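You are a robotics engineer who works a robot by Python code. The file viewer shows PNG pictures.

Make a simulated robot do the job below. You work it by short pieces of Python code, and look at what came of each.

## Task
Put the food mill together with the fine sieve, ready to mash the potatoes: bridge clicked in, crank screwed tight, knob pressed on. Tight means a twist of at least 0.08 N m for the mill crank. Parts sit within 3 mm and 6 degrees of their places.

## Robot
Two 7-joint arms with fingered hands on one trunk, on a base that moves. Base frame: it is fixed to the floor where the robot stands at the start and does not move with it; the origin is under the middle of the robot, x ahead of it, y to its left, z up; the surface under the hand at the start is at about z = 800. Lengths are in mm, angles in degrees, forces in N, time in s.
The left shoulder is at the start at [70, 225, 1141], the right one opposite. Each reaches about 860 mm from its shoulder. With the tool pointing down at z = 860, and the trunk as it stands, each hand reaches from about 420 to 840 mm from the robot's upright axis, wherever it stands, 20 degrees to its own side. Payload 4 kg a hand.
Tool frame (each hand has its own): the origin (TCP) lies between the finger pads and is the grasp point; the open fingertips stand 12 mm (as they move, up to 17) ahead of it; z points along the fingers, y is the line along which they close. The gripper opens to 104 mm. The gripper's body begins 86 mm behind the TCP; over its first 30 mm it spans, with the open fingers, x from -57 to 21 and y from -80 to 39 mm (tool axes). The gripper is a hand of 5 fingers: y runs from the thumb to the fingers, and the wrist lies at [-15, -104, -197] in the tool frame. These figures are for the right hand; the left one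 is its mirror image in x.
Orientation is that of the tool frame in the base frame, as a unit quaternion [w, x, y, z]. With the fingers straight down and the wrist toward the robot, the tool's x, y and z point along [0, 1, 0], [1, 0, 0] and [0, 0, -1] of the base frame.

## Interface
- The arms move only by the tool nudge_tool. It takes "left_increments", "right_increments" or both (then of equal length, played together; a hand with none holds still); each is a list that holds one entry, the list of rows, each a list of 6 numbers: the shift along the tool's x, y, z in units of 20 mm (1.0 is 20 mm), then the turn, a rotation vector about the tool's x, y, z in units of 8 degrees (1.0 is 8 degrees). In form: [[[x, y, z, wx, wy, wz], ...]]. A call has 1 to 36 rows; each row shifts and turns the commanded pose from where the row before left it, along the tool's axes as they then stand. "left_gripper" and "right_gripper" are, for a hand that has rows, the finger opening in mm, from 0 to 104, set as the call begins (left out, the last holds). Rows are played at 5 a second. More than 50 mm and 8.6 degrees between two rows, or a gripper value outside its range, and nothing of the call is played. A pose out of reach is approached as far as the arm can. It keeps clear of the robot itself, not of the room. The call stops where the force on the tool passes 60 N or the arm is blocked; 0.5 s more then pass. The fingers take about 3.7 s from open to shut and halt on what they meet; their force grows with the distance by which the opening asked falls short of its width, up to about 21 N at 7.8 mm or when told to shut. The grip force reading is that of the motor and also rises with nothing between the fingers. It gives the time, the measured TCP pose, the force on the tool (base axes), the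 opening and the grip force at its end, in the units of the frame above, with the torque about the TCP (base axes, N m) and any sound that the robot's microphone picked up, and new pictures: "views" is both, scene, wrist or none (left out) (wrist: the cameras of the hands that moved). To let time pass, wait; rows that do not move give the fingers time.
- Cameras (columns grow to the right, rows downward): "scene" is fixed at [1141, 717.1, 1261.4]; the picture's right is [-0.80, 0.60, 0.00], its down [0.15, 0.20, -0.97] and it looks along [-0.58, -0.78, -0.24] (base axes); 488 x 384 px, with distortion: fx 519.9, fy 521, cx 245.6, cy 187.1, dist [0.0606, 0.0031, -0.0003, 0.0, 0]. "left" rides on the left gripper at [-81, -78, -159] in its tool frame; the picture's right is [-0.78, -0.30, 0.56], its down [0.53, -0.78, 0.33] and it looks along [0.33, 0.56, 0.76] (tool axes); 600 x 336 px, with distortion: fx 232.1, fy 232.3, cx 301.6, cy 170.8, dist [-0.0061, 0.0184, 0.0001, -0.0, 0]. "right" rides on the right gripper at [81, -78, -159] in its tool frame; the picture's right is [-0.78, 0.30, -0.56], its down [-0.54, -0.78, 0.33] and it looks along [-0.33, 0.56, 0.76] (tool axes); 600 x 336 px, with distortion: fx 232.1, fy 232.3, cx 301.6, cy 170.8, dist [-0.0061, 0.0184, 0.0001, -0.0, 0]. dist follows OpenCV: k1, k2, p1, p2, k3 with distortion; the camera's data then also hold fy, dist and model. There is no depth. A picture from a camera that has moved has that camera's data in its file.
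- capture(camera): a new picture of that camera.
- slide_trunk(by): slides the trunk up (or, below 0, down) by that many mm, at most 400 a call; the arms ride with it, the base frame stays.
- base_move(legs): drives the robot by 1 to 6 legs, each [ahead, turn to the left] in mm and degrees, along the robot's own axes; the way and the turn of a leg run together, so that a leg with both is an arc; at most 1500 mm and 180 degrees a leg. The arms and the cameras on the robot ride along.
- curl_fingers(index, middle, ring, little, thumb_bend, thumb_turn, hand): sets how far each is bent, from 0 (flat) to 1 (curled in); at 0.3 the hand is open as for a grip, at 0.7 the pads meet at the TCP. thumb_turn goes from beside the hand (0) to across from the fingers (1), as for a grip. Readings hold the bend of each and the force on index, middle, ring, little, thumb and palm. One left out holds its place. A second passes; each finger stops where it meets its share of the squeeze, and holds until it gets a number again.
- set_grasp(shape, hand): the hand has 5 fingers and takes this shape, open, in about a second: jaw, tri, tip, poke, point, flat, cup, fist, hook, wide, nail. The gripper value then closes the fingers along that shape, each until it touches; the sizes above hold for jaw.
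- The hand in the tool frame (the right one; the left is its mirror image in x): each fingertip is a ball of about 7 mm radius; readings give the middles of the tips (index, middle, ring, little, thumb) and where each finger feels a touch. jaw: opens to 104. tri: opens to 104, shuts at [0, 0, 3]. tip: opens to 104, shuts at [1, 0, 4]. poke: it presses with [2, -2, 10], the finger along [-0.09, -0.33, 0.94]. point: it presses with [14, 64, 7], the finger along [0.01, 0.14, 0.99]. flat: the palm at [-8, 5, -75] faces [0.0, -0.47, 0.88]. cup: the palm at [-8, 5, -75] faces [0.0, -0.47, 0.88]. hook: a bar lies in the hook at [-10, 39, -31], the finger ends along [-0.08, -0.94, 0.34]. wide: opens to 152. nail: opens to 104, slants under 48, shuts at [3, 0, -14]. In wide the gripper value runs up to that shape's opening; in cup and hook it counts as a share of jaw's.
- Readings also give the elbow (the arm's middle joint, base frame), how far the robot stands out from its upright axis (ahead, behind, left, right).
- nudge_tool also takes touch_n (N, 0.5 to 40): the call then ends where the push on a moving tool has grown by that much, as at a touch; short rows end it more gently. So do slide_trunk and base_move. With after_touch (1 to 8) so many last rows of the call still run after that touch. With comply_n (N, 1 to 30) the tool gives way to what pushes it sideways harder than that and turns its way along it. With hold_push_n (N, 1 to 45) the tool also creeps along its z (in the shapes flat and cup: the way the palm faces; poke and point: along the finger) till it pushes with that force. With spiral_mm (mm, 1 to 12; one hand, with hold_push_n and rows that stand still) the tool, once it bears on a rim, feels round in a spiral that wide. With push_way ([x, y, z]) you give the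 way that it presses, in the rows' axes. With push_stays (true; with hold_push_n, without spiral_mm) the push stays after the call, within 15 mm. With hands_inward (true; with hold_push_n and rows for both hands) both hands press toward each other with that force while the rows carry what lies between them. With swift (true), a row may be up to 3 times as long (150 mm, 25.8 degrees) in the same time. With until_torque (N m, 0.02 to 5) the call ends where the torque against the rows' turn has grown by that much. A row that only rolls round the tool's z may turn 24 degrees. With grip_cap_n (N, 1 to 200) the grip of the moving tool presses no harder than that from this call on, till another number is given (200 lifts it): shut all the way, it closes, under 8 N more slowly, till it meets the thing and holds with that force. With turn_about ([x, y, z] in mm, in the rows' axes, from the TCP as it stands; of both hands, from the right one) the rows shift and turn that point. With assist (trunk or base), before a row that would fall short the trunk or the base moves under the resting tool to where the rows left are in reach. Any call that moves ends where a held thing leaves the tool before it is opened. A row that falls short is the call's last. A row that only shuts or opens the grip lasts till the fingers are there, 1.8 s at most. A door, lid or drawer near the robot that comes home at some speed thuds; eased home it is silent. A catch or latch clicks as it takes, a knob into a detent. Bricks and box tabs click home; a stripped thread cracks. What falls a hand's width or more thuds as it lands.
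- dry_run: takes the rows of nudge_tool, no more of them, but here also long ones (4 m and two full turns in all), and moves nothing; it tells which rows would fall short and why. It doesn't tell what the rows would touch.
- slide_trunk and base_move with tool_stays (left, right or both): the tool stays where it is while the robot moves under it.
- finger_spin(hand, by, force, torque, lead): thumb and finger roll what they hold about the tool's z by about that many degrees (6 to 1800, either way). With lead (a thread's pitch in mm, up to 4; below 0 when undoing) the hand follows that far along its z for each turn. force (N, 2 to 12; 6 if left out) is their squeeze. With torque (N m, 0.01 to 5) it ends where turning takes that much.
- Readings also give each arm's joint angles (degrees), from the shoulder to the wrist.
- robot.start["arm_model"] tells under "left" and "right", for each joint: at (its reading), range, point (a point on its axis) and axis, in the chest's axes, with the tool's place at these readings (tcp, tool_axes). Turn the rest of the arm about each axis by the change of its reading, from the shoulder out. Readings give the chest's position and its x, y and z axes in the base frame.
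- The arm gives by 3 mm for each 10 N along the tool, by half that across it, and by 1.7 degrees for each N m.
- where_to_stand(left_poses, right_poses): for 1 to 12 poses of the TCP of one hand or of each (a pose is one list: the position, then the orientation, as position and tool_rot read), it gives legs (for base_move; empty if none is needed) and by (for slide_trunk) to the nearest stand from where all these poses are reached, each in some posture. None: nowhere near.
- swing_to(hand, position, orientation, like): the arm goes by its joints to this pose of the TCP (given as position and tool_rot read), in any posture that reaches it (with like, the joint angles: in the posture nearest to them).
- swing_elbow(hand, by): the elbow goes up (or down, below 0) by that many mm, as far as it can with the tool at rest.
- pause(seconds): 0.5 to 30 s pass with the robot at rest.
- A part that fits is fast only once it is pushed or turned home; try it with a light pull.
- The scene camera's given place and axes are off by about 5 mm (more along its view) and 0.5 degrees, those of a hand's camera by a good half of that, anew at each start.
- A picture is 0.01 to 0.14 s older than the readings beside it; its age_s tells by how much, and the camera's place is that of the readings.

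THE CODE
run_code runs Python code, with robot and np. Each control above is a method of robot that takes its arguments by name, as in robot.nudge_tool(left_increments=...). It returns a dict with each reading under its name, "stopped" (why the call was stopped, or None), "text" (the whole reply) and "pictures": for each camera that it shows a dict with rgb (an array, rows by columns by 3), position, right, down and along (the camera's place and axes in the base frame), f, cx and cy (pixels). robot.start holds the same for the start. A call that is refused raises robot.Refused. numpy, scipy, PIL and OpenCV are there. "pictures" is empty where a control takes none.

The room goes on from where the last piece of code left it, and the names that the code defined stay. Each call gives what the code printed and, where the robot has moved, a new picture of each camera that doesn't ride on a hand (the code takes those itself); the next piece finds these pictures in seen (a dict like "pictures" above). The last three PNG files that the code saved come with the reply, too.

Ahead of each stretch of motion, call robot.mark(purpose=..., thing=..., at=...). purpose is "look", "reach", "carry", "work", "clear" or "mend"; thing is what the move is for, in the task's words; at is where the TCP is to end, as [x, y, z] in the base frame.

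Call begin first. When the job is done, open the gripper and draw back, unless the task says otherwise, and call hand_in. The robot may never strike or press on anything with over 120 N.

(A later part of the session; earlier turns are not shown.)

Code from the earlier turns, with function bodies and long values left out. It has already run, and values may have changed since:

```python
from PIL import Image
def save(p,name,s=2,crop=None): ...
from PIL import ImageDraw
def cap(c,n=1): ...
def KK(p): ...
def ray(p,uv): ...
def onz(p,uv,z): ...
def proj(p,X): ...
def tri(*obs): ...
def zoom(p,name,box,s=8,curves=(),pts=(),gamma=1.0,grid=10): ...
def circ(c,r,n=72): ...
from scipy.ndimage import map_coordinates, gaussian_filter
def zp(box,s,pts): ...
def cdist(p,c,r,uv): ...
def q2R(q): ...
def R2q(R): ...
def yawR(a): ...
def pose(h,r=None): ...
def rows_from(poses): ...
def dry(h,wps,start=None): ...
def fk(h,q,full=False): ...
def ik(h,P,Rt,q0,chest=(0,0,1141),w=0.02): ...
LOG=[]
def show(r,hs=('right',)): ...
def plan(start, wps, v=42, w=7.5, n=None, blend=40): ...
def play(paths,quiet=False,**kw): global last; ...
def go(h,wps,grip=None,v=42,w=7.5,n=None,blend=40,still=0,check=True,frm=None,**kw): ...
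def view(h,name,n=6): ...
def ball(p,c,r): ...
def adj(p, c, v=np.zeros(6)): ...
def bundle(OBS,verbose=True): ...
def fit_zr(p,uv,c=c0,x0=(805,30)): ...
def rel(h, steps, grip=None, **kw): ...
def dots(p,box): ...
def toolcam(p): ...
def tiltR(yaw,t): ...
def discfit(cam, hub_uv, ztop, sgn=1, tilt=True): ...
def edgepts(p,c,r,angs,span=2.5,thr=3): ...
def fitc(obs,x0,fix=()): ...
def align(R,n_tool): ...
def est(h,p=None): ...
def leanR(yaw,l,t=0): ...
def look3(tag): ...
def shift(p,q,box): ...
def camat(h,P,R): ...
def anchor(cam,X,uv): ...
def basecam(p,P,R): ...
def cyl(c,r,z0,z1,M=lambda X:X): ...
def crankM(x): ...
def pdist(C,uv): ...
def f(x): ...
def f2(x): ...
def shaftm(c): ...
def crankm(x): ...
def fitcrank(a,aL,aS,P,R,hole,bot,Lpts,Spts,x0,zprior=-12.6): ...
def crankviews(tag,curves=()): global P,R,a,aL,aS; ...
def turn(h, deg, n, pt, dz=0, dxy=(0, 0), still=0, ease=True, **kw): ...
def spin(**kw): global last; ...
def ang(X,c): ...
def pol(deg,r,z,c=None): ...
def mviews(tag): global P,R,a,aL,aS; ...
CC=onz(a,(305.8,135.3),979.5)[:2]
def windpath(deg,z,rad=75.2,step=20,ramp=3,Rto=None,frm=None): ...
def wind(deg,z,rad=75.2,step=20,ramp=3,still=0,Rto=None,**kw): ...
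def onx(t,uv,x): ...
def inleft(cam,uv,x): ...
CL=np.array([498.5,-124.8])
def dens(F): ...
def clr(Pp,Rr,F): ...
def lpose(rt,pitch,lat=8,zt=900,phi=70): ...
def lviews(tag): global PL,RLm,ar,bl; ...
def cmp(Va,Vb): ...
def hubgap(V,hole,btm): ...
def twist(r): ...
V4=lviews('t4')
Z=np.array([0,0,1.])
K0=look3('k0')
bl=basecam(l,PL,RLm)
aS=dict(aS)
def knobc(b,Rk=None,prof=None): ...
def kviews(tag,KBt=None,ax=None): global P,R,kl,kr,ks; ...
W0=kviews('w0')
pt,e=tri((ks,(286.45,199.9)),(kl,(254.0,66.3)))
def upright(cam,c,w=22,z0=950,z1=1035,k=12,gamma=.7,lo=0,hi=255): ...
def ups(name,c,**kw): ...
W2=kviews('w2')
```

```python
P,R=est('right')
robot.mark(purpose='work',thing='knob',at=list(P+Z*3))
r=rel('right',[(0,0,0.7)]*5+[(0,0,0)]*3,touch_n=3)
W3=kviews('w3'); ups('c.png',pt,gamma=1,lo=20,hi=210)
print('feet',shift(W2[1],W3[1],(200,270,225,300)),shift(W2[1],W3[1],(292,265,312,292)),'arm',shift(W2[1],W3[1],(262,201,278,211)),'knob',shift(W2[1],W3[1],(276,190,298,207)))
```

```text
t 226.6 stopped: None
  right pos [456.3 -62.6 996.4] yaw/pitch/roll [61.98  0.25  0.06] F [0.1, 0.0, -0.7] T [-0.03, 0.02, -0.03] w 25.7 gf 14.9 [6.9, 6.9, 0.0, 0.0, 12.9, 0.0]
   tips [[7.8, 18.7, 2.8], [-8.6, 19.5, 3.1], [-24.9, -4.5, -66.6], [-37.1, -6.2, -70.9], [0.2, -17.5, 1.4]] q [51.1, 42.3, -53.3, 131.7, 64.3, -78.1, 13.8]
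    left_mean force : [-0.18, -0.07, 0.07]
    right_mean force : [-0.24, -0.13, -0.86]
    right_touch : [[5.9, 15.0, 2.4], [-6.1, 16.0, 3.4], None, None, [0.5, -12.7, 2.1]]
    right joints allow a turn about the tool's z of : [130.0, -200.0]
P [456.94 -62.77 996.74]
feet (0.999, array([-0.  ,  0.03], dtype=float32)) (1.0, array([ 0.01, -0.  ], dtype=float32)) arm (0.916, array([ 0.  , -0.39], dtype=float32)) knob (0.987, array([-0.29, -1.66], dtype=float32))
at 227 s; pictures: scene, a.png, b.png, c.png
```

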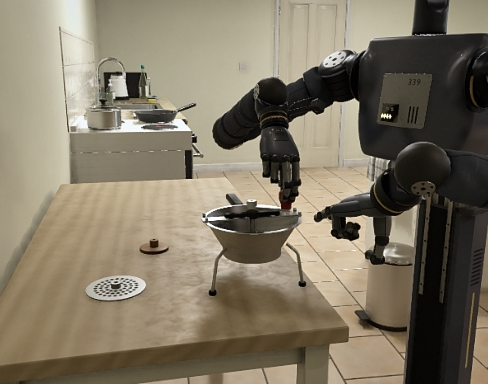

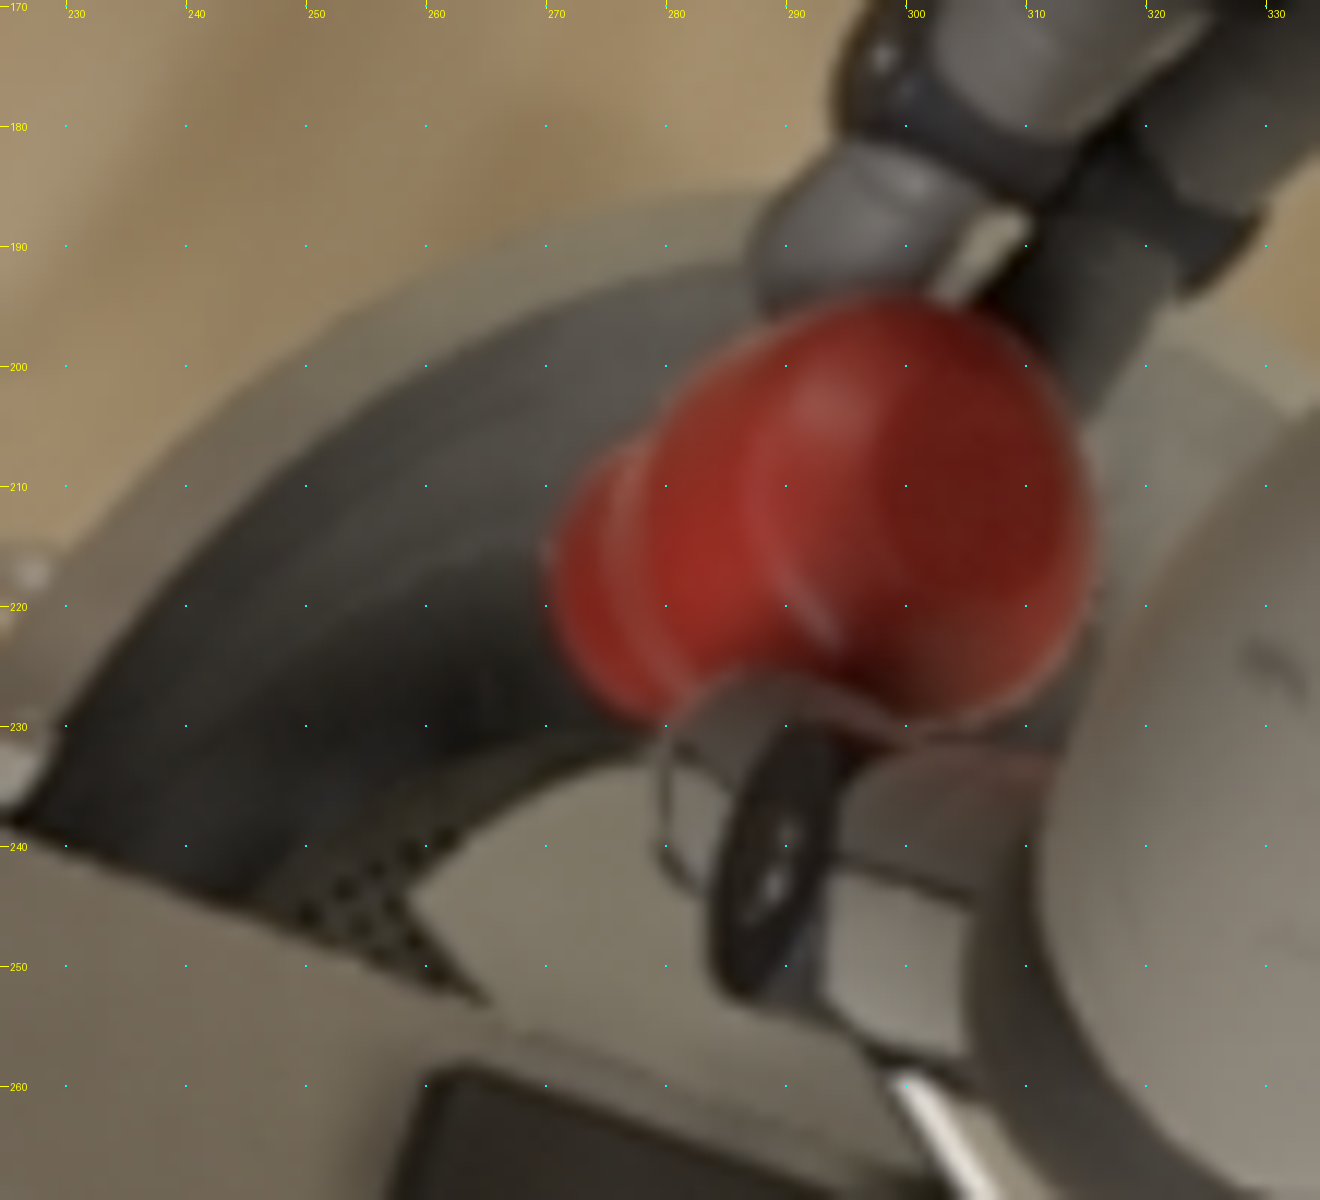

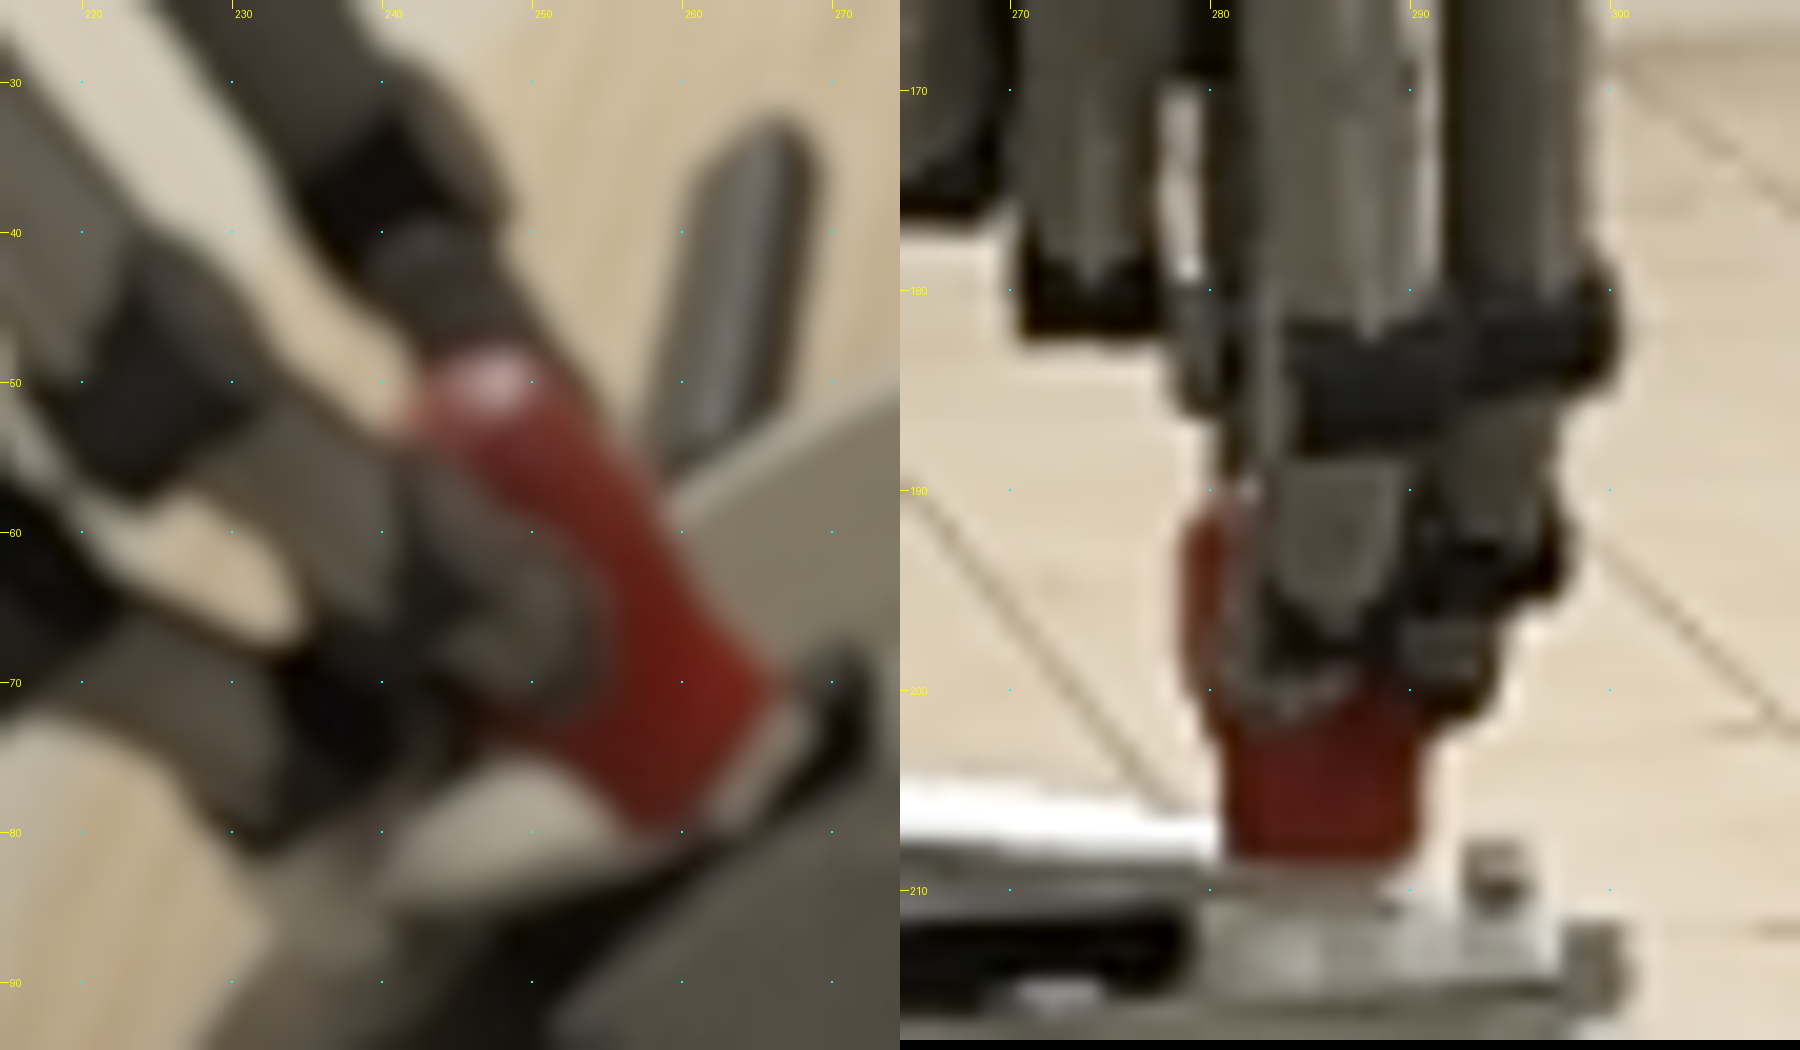

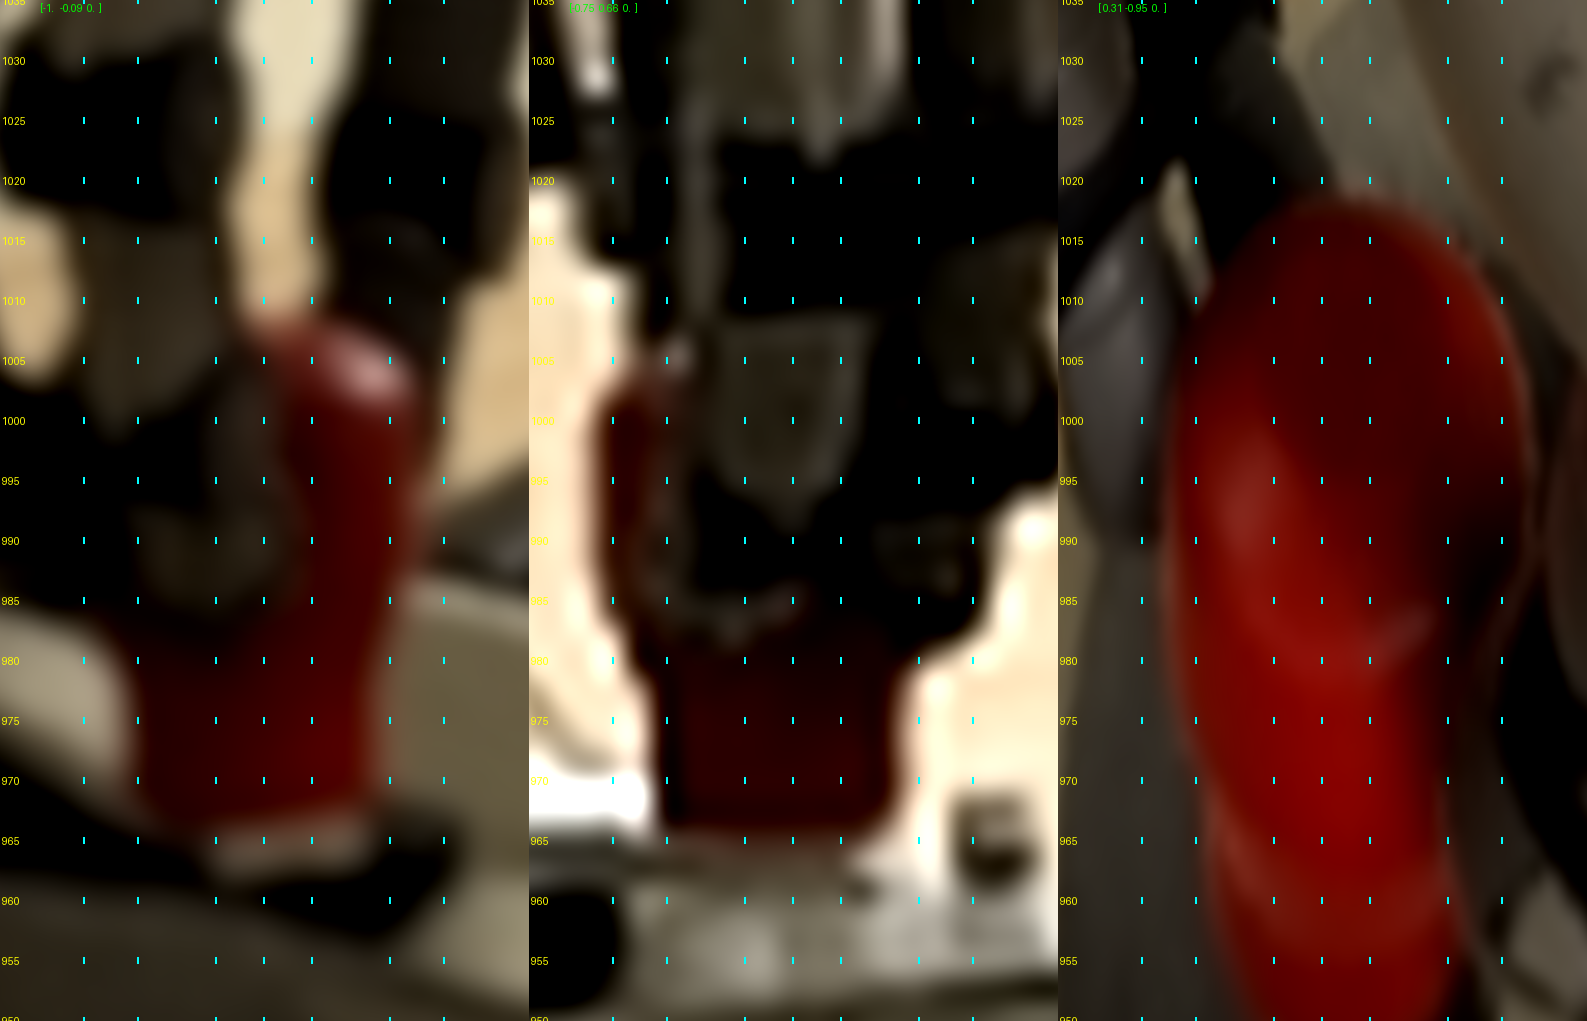

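```python
P,R=est('right')
robot.mark(purpose='work',thing='knob',at=list(P-Z*3))
r=rel('right',[(0,0.3,-1.2),(0,0.3,-1.2),(0,0.2,-1.0)])
END=np.array([500,-285,1095.])
robot.mark(purpose='clear',thing='knob',at=list(END))
P,R=est('right')
ps=[(P,R)]*4+plan((P,R),[(P+Z*75,R),(END,R)],n=11,blend=40)
assert 'every row is in reach' in robot.dry_run(right_increments=[rows_from(ps)])['text']
r=play({'right':ps[:4]},right_gripper=70)
print(r.get('right_touch'))
if r['right_gripper_width']>36:
    r=play({'right':ps[4:]})
F0=look3('f0'); l,s_,r_=F0; P,R=est('right',r_); fr=basecam(r_,P,R); kl=dict(bl); kl['rgb']=l['rgb']; ks=dict(aS); ks['rgb']=s_['rgb']
zoom(fr,'a.png',(100,60,360,300),6,gamma=.75,grid=20)
zoom(kl,'b.png',(190,30,360,190),8,gamma=.7)
zoom(ks,'c.png',(130,170,340,310),8,gamma=.8)
```

```text
t 227.5 stopped: None
  right pos [454.3 -61.5 992.7] yaw/pitch/roll [61.98  0.14  0.08] F [0.3, 0.2, 1.4] T [-0.03, 0.03, -0.01] w 25.7 gf 15.0 [7.2, 6.9, 0.0, 0.0, 12.5, 0.0]
   tips [[7.8, 18.7, 2.8], [-8.6, 19.5, 3.1], [-24.9, -4.5, -66.6], [-37.1, -6.2, -70.9], [0.2, -17.5, 1.4]] q [50.8, 42.2, -53.6, 131.8, 63.8, -77.8, 13.9]
    right_touch : [[6.0, 14.9, 1.5], [-6.3, 16.0, 3.1], None, None, [0.3, -13.2, 1.0]]
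    right joints allow a turn about the tool's z of : [130.0, -200.0]
t 229.5 stopped: None
  right pos [454.5 -61.6 992.4] yaw/pitch/roll [61.98  0.14  0.08] F [1.0, 0.0, 0.7] T [0.0, 0.0, 0.0] w 68.0 gf 0.0 [0.1, 0.1, 0.1, 0.1, 0.0, 0.0]
   tips [[9.1, 42.1, 4.0], [-8.8, 42.3, 3.6], [-24.6, -6.6, -55.6], [-36.2, -8.1, -61.9], [0.1, -43.5, 2.9]] q [50.7, 42.2, -53.6, 131.8, 63.7, -77.8, 13.9]
    left_mean force : [0.05, 0.12, 0.19]
    right_mean force : [-0.3, 0.37, 0.41]
    right joints allow a turn about the tool's z of : [130.0, -200.0]
None
t 232.1 stopped: None
  right pos [ 501.6 -283.8 1094.2] yaw/pitch/roll [61.98  0.03  0.11] F [0.6, 0.0, -0.1] T [0.05, 0.02, -0.01] w 68.1 gf 0.1 [0.0, 0.0, 0.1, 0.1, 0.0, 0.0]
   tips [[9.1, 42.1, 4.0], [-8.8, 42.3, 3.6], [-24.6, -6.6, -55.6], [-36.2, -8.1, -61.9], [0.1, -43.5, 2.9]] q [48.9, 71.7, -28.7, 115.3, 103.0, -80.7, -23.2]
    right joints allow a turn about the tool's z of : [190.0, -160.0]
at 232 s; pictures: scene, a.png, b.png, c.png
```

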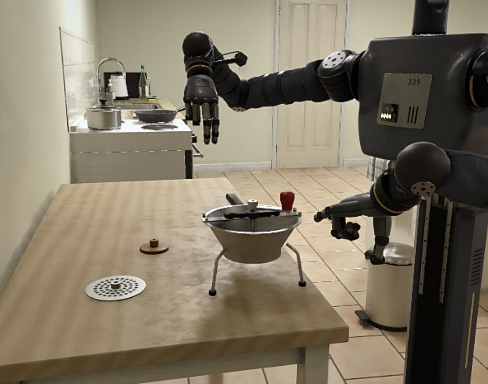

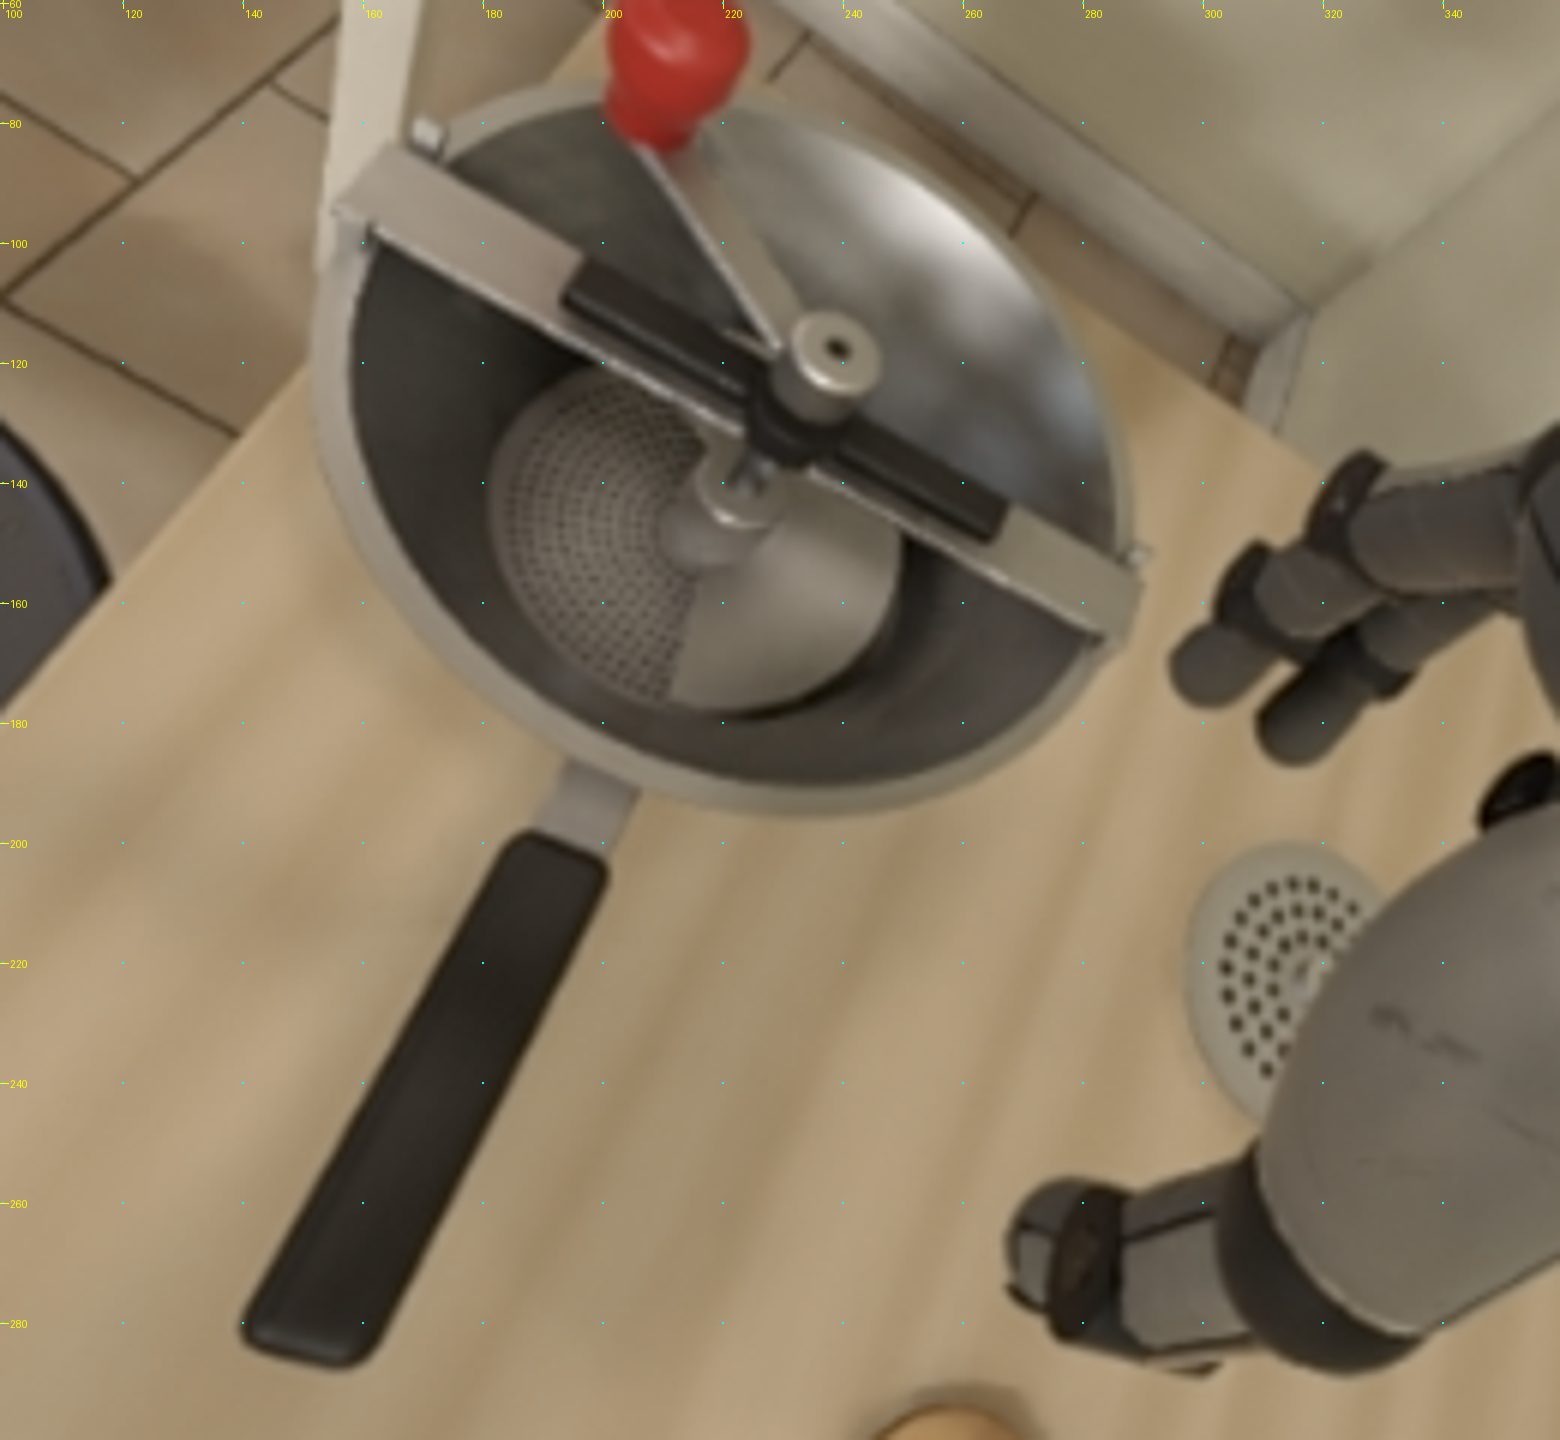

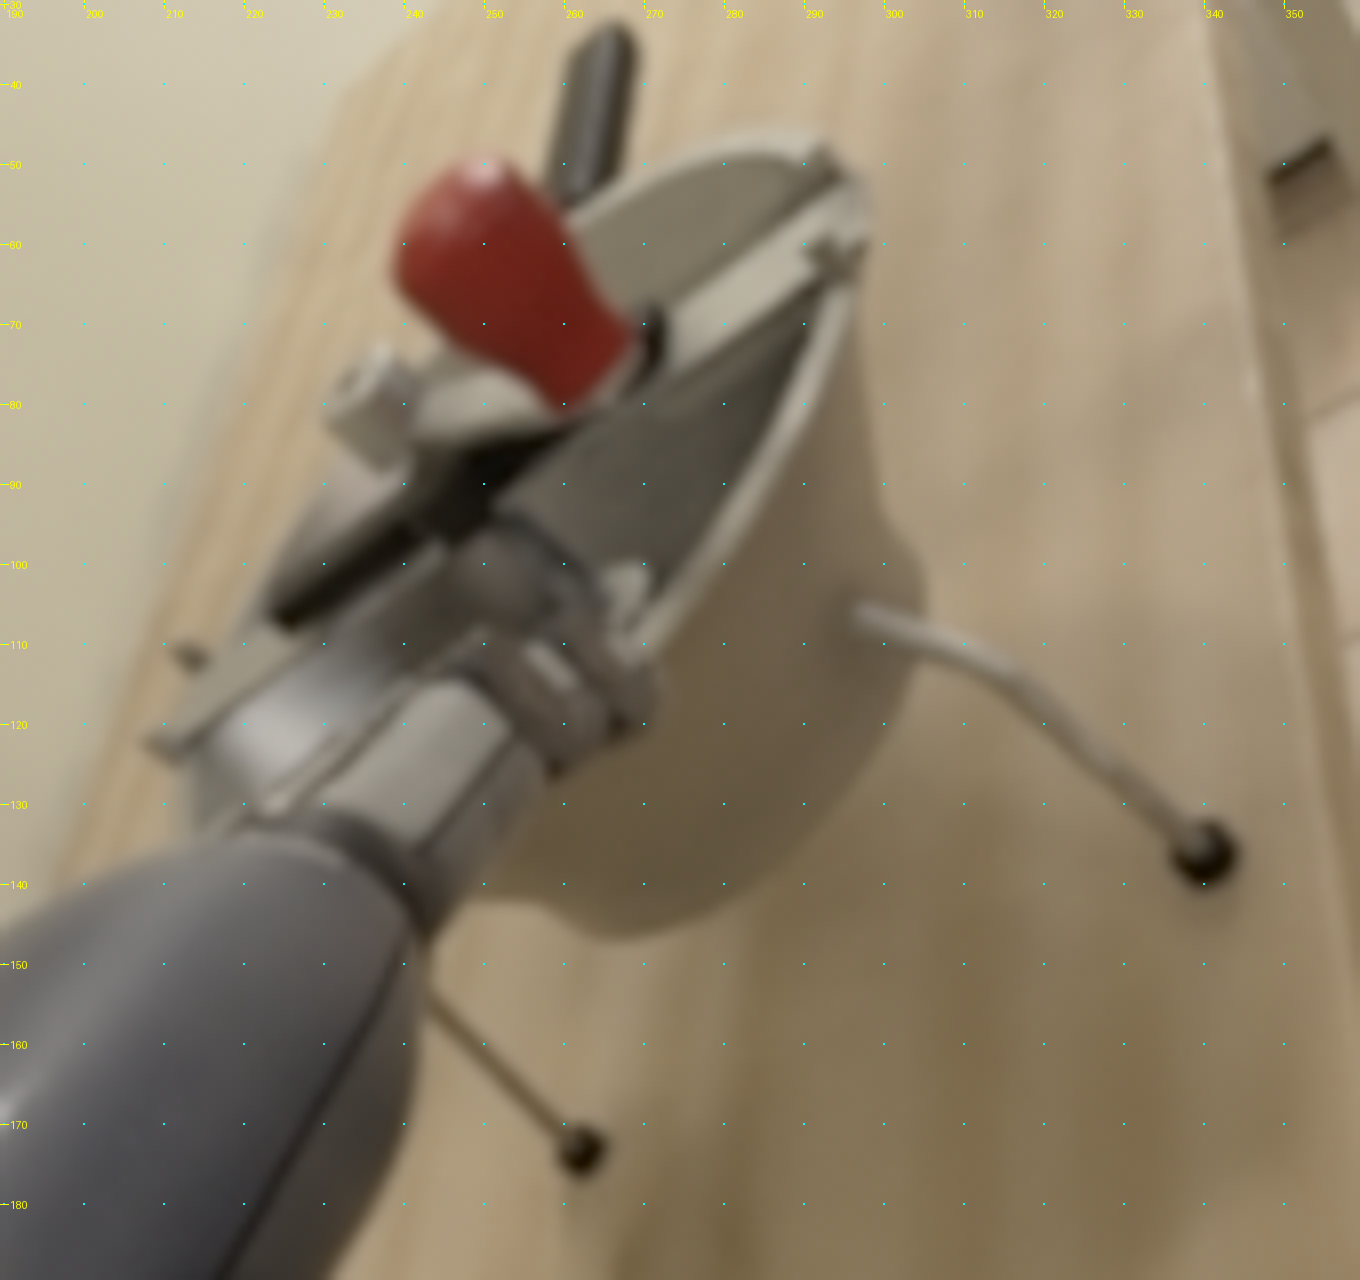

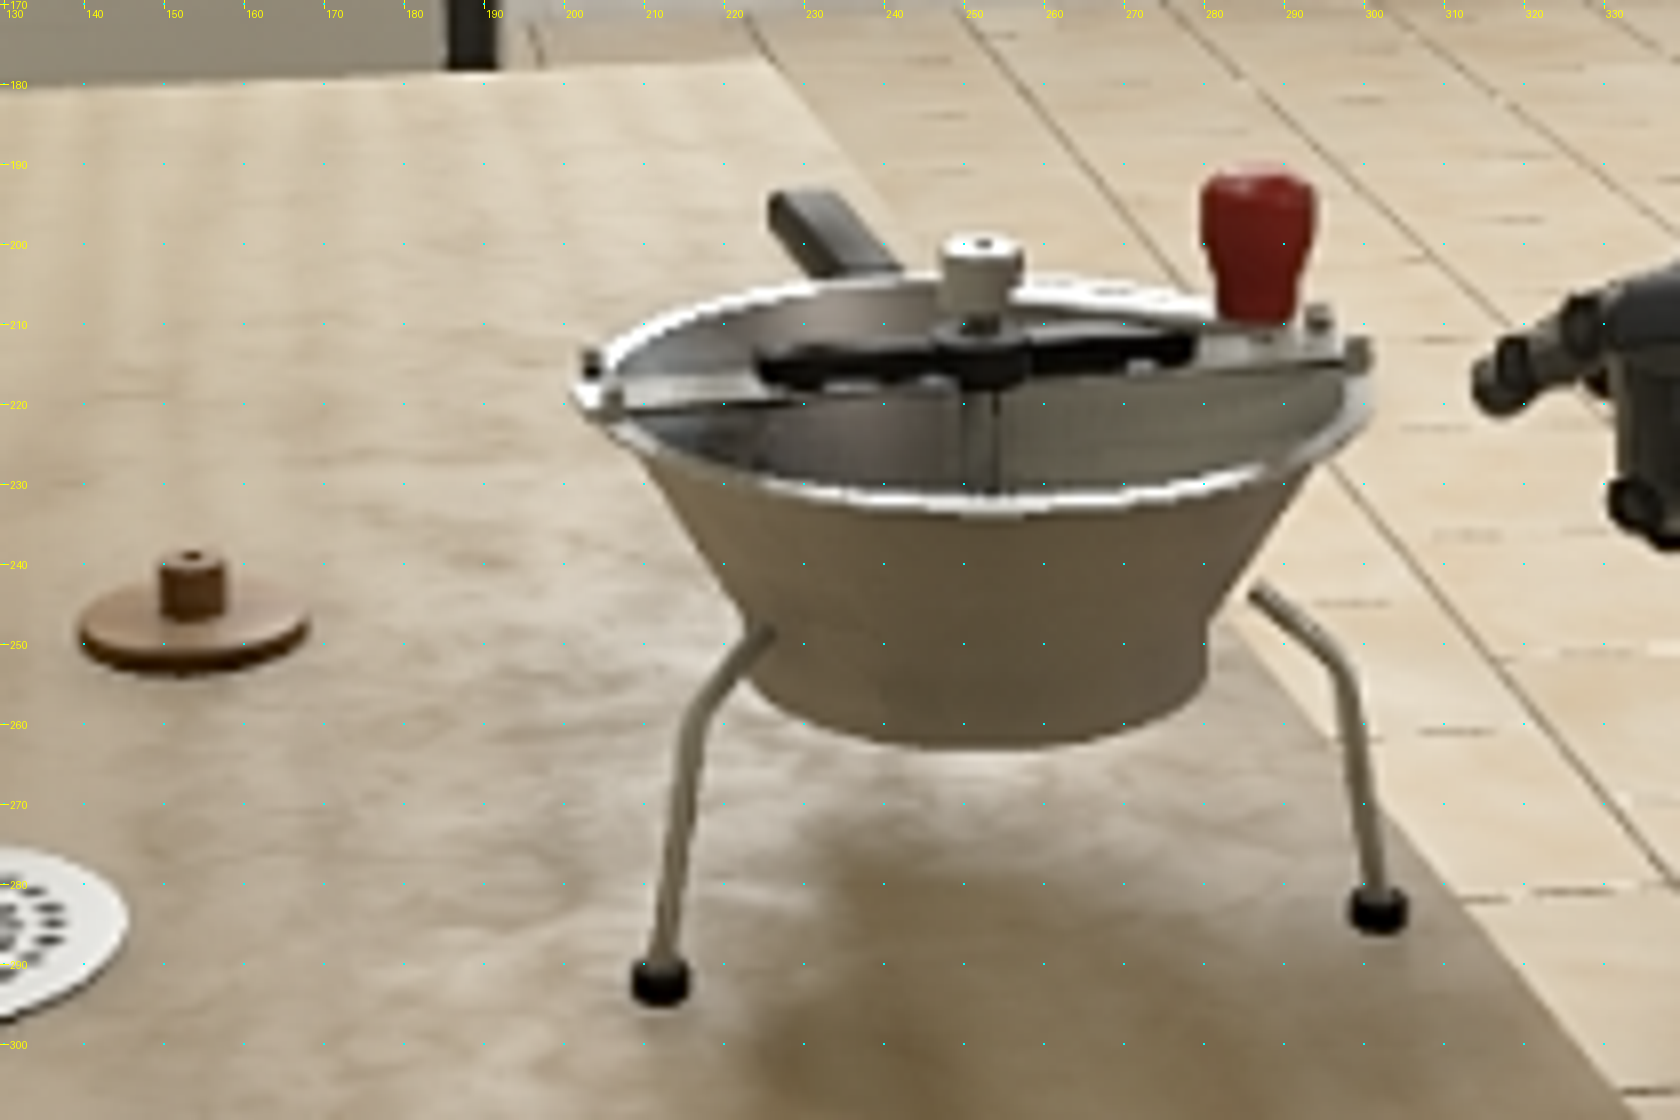

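```python
print('hub shift (scene px)',shift(K0[1],F0[1],(244,196,260,208)),' (left px)',shift(K0[0],F0[0],(228,72,240,90)))
print('feet',shift(K0[1],F0[1],(200,270,225,300)),shift(K0[1],F0[1],(292,265,312,292)))
# rim and sieve edge in the right camera
e=edgepts(fr,(CC[0],CC[1],938.5),98,np.r_[175:320:4,0:100:4],span=4); print('rim',fitc([(fr,e)],[CC[0],CC[1],938.5,98],fix=(2,)))
# crank against blade, at the end of tightening and now
c4=basecam(V4[0],*est('left',V4[0]))
print('then: blade high corner',ang(onz(c4,(284,82.5),900),CL),'pin',ang(onz(c4,(251.5,36.5),965),CL))
print('now: blade low corner',ang(onz(fr,(210.5,176),869),CC),'knob',tri((ks,(286.6,209.3)),(kl,(263.6,75.6))))
print('before the knob: high corner',ang(onz(W0[2],(248.5,248),900),CC),'pin',ang(onz(W0[2],(266.3,223.3),964),CC))
zoom(fr,'a.png',(140,40,300,200),9,gamma=.7,grid=20,curves=[circ((CC[0],CC[1],938.5),98)],pts=[(CC[0],CC[1],z) for z in (868,900,951,976)])
ups('b.png',pol(124,75.5,984),gamma=1,lo=20,hi=230,z0=945,z1=1015)
print([ (x.get('time_s'),x.get('heard')) for x in LOG if x.get('heard')])
```

```text
hub shift (scene px) (0.995, array([0.09, 0.06], dtype=float32))  (left px) (0.965, array([0.41, 0.07], dtype=float32))
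feet (0.744, array([0.02, 0.32], dtype=float32)) (0.996, array([-0.  , -0.03], dtype=float32))
rim (array([ 497.34, -121.85,  938.5 ,   98.59]), 62, 0.14)
then: blade high corner (121.5, 54.6) pin (116.5, 76.7)
now: blade low corner (-104.9, 53.4) knob (array([457.38, -59.29, 965.31]), [array([-0.1, -0.4]), array([0.4, 0.5])])
before the knob: high corner (128.5, 57.5) pin (122.5, 76.8)
[(79.5, 'snap'), (224.8, 'snap')]
at 232 s; pictures: a.png, b.png
```

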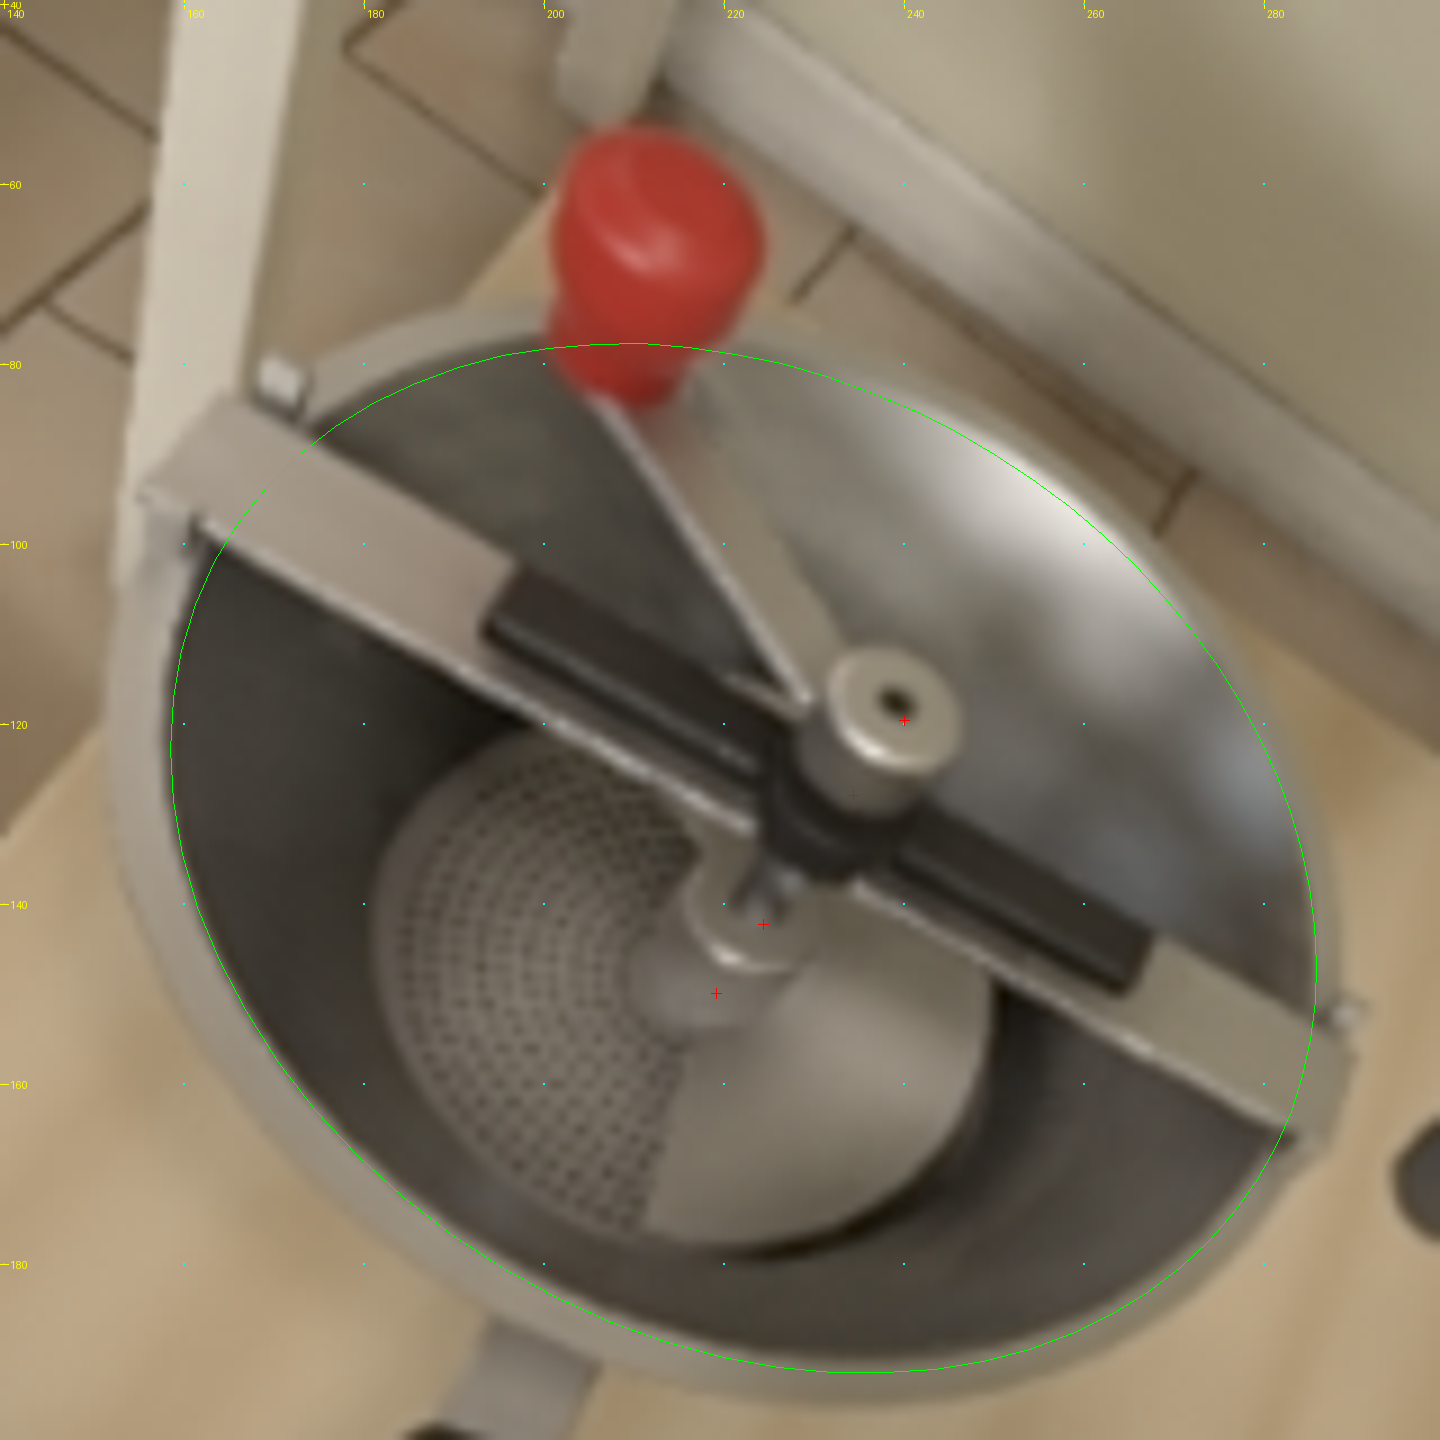

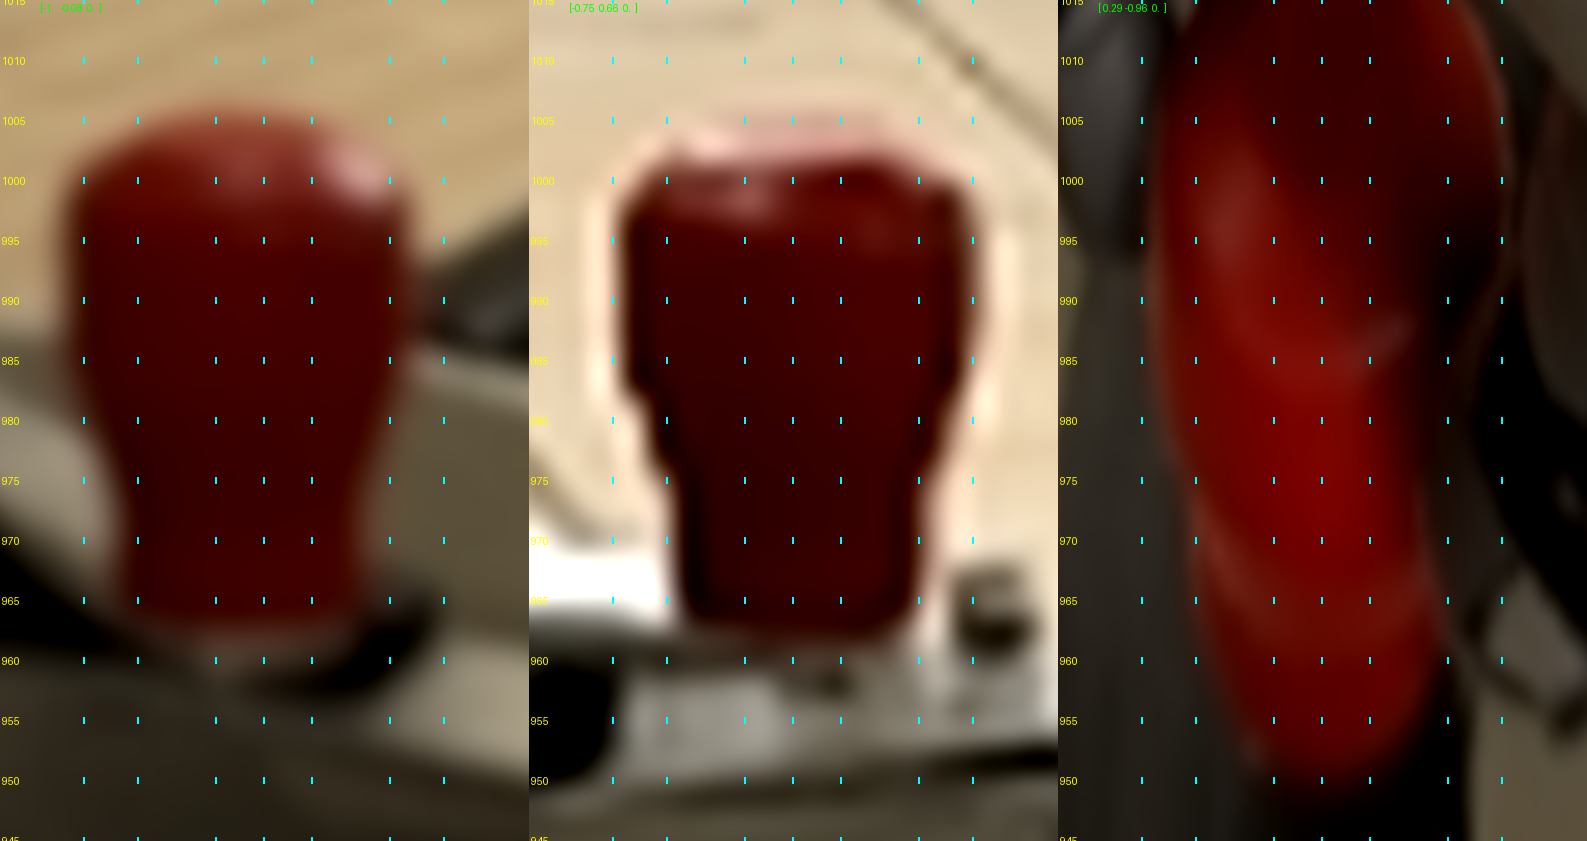

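Request:
hand_in()

```text
Handed in.
```

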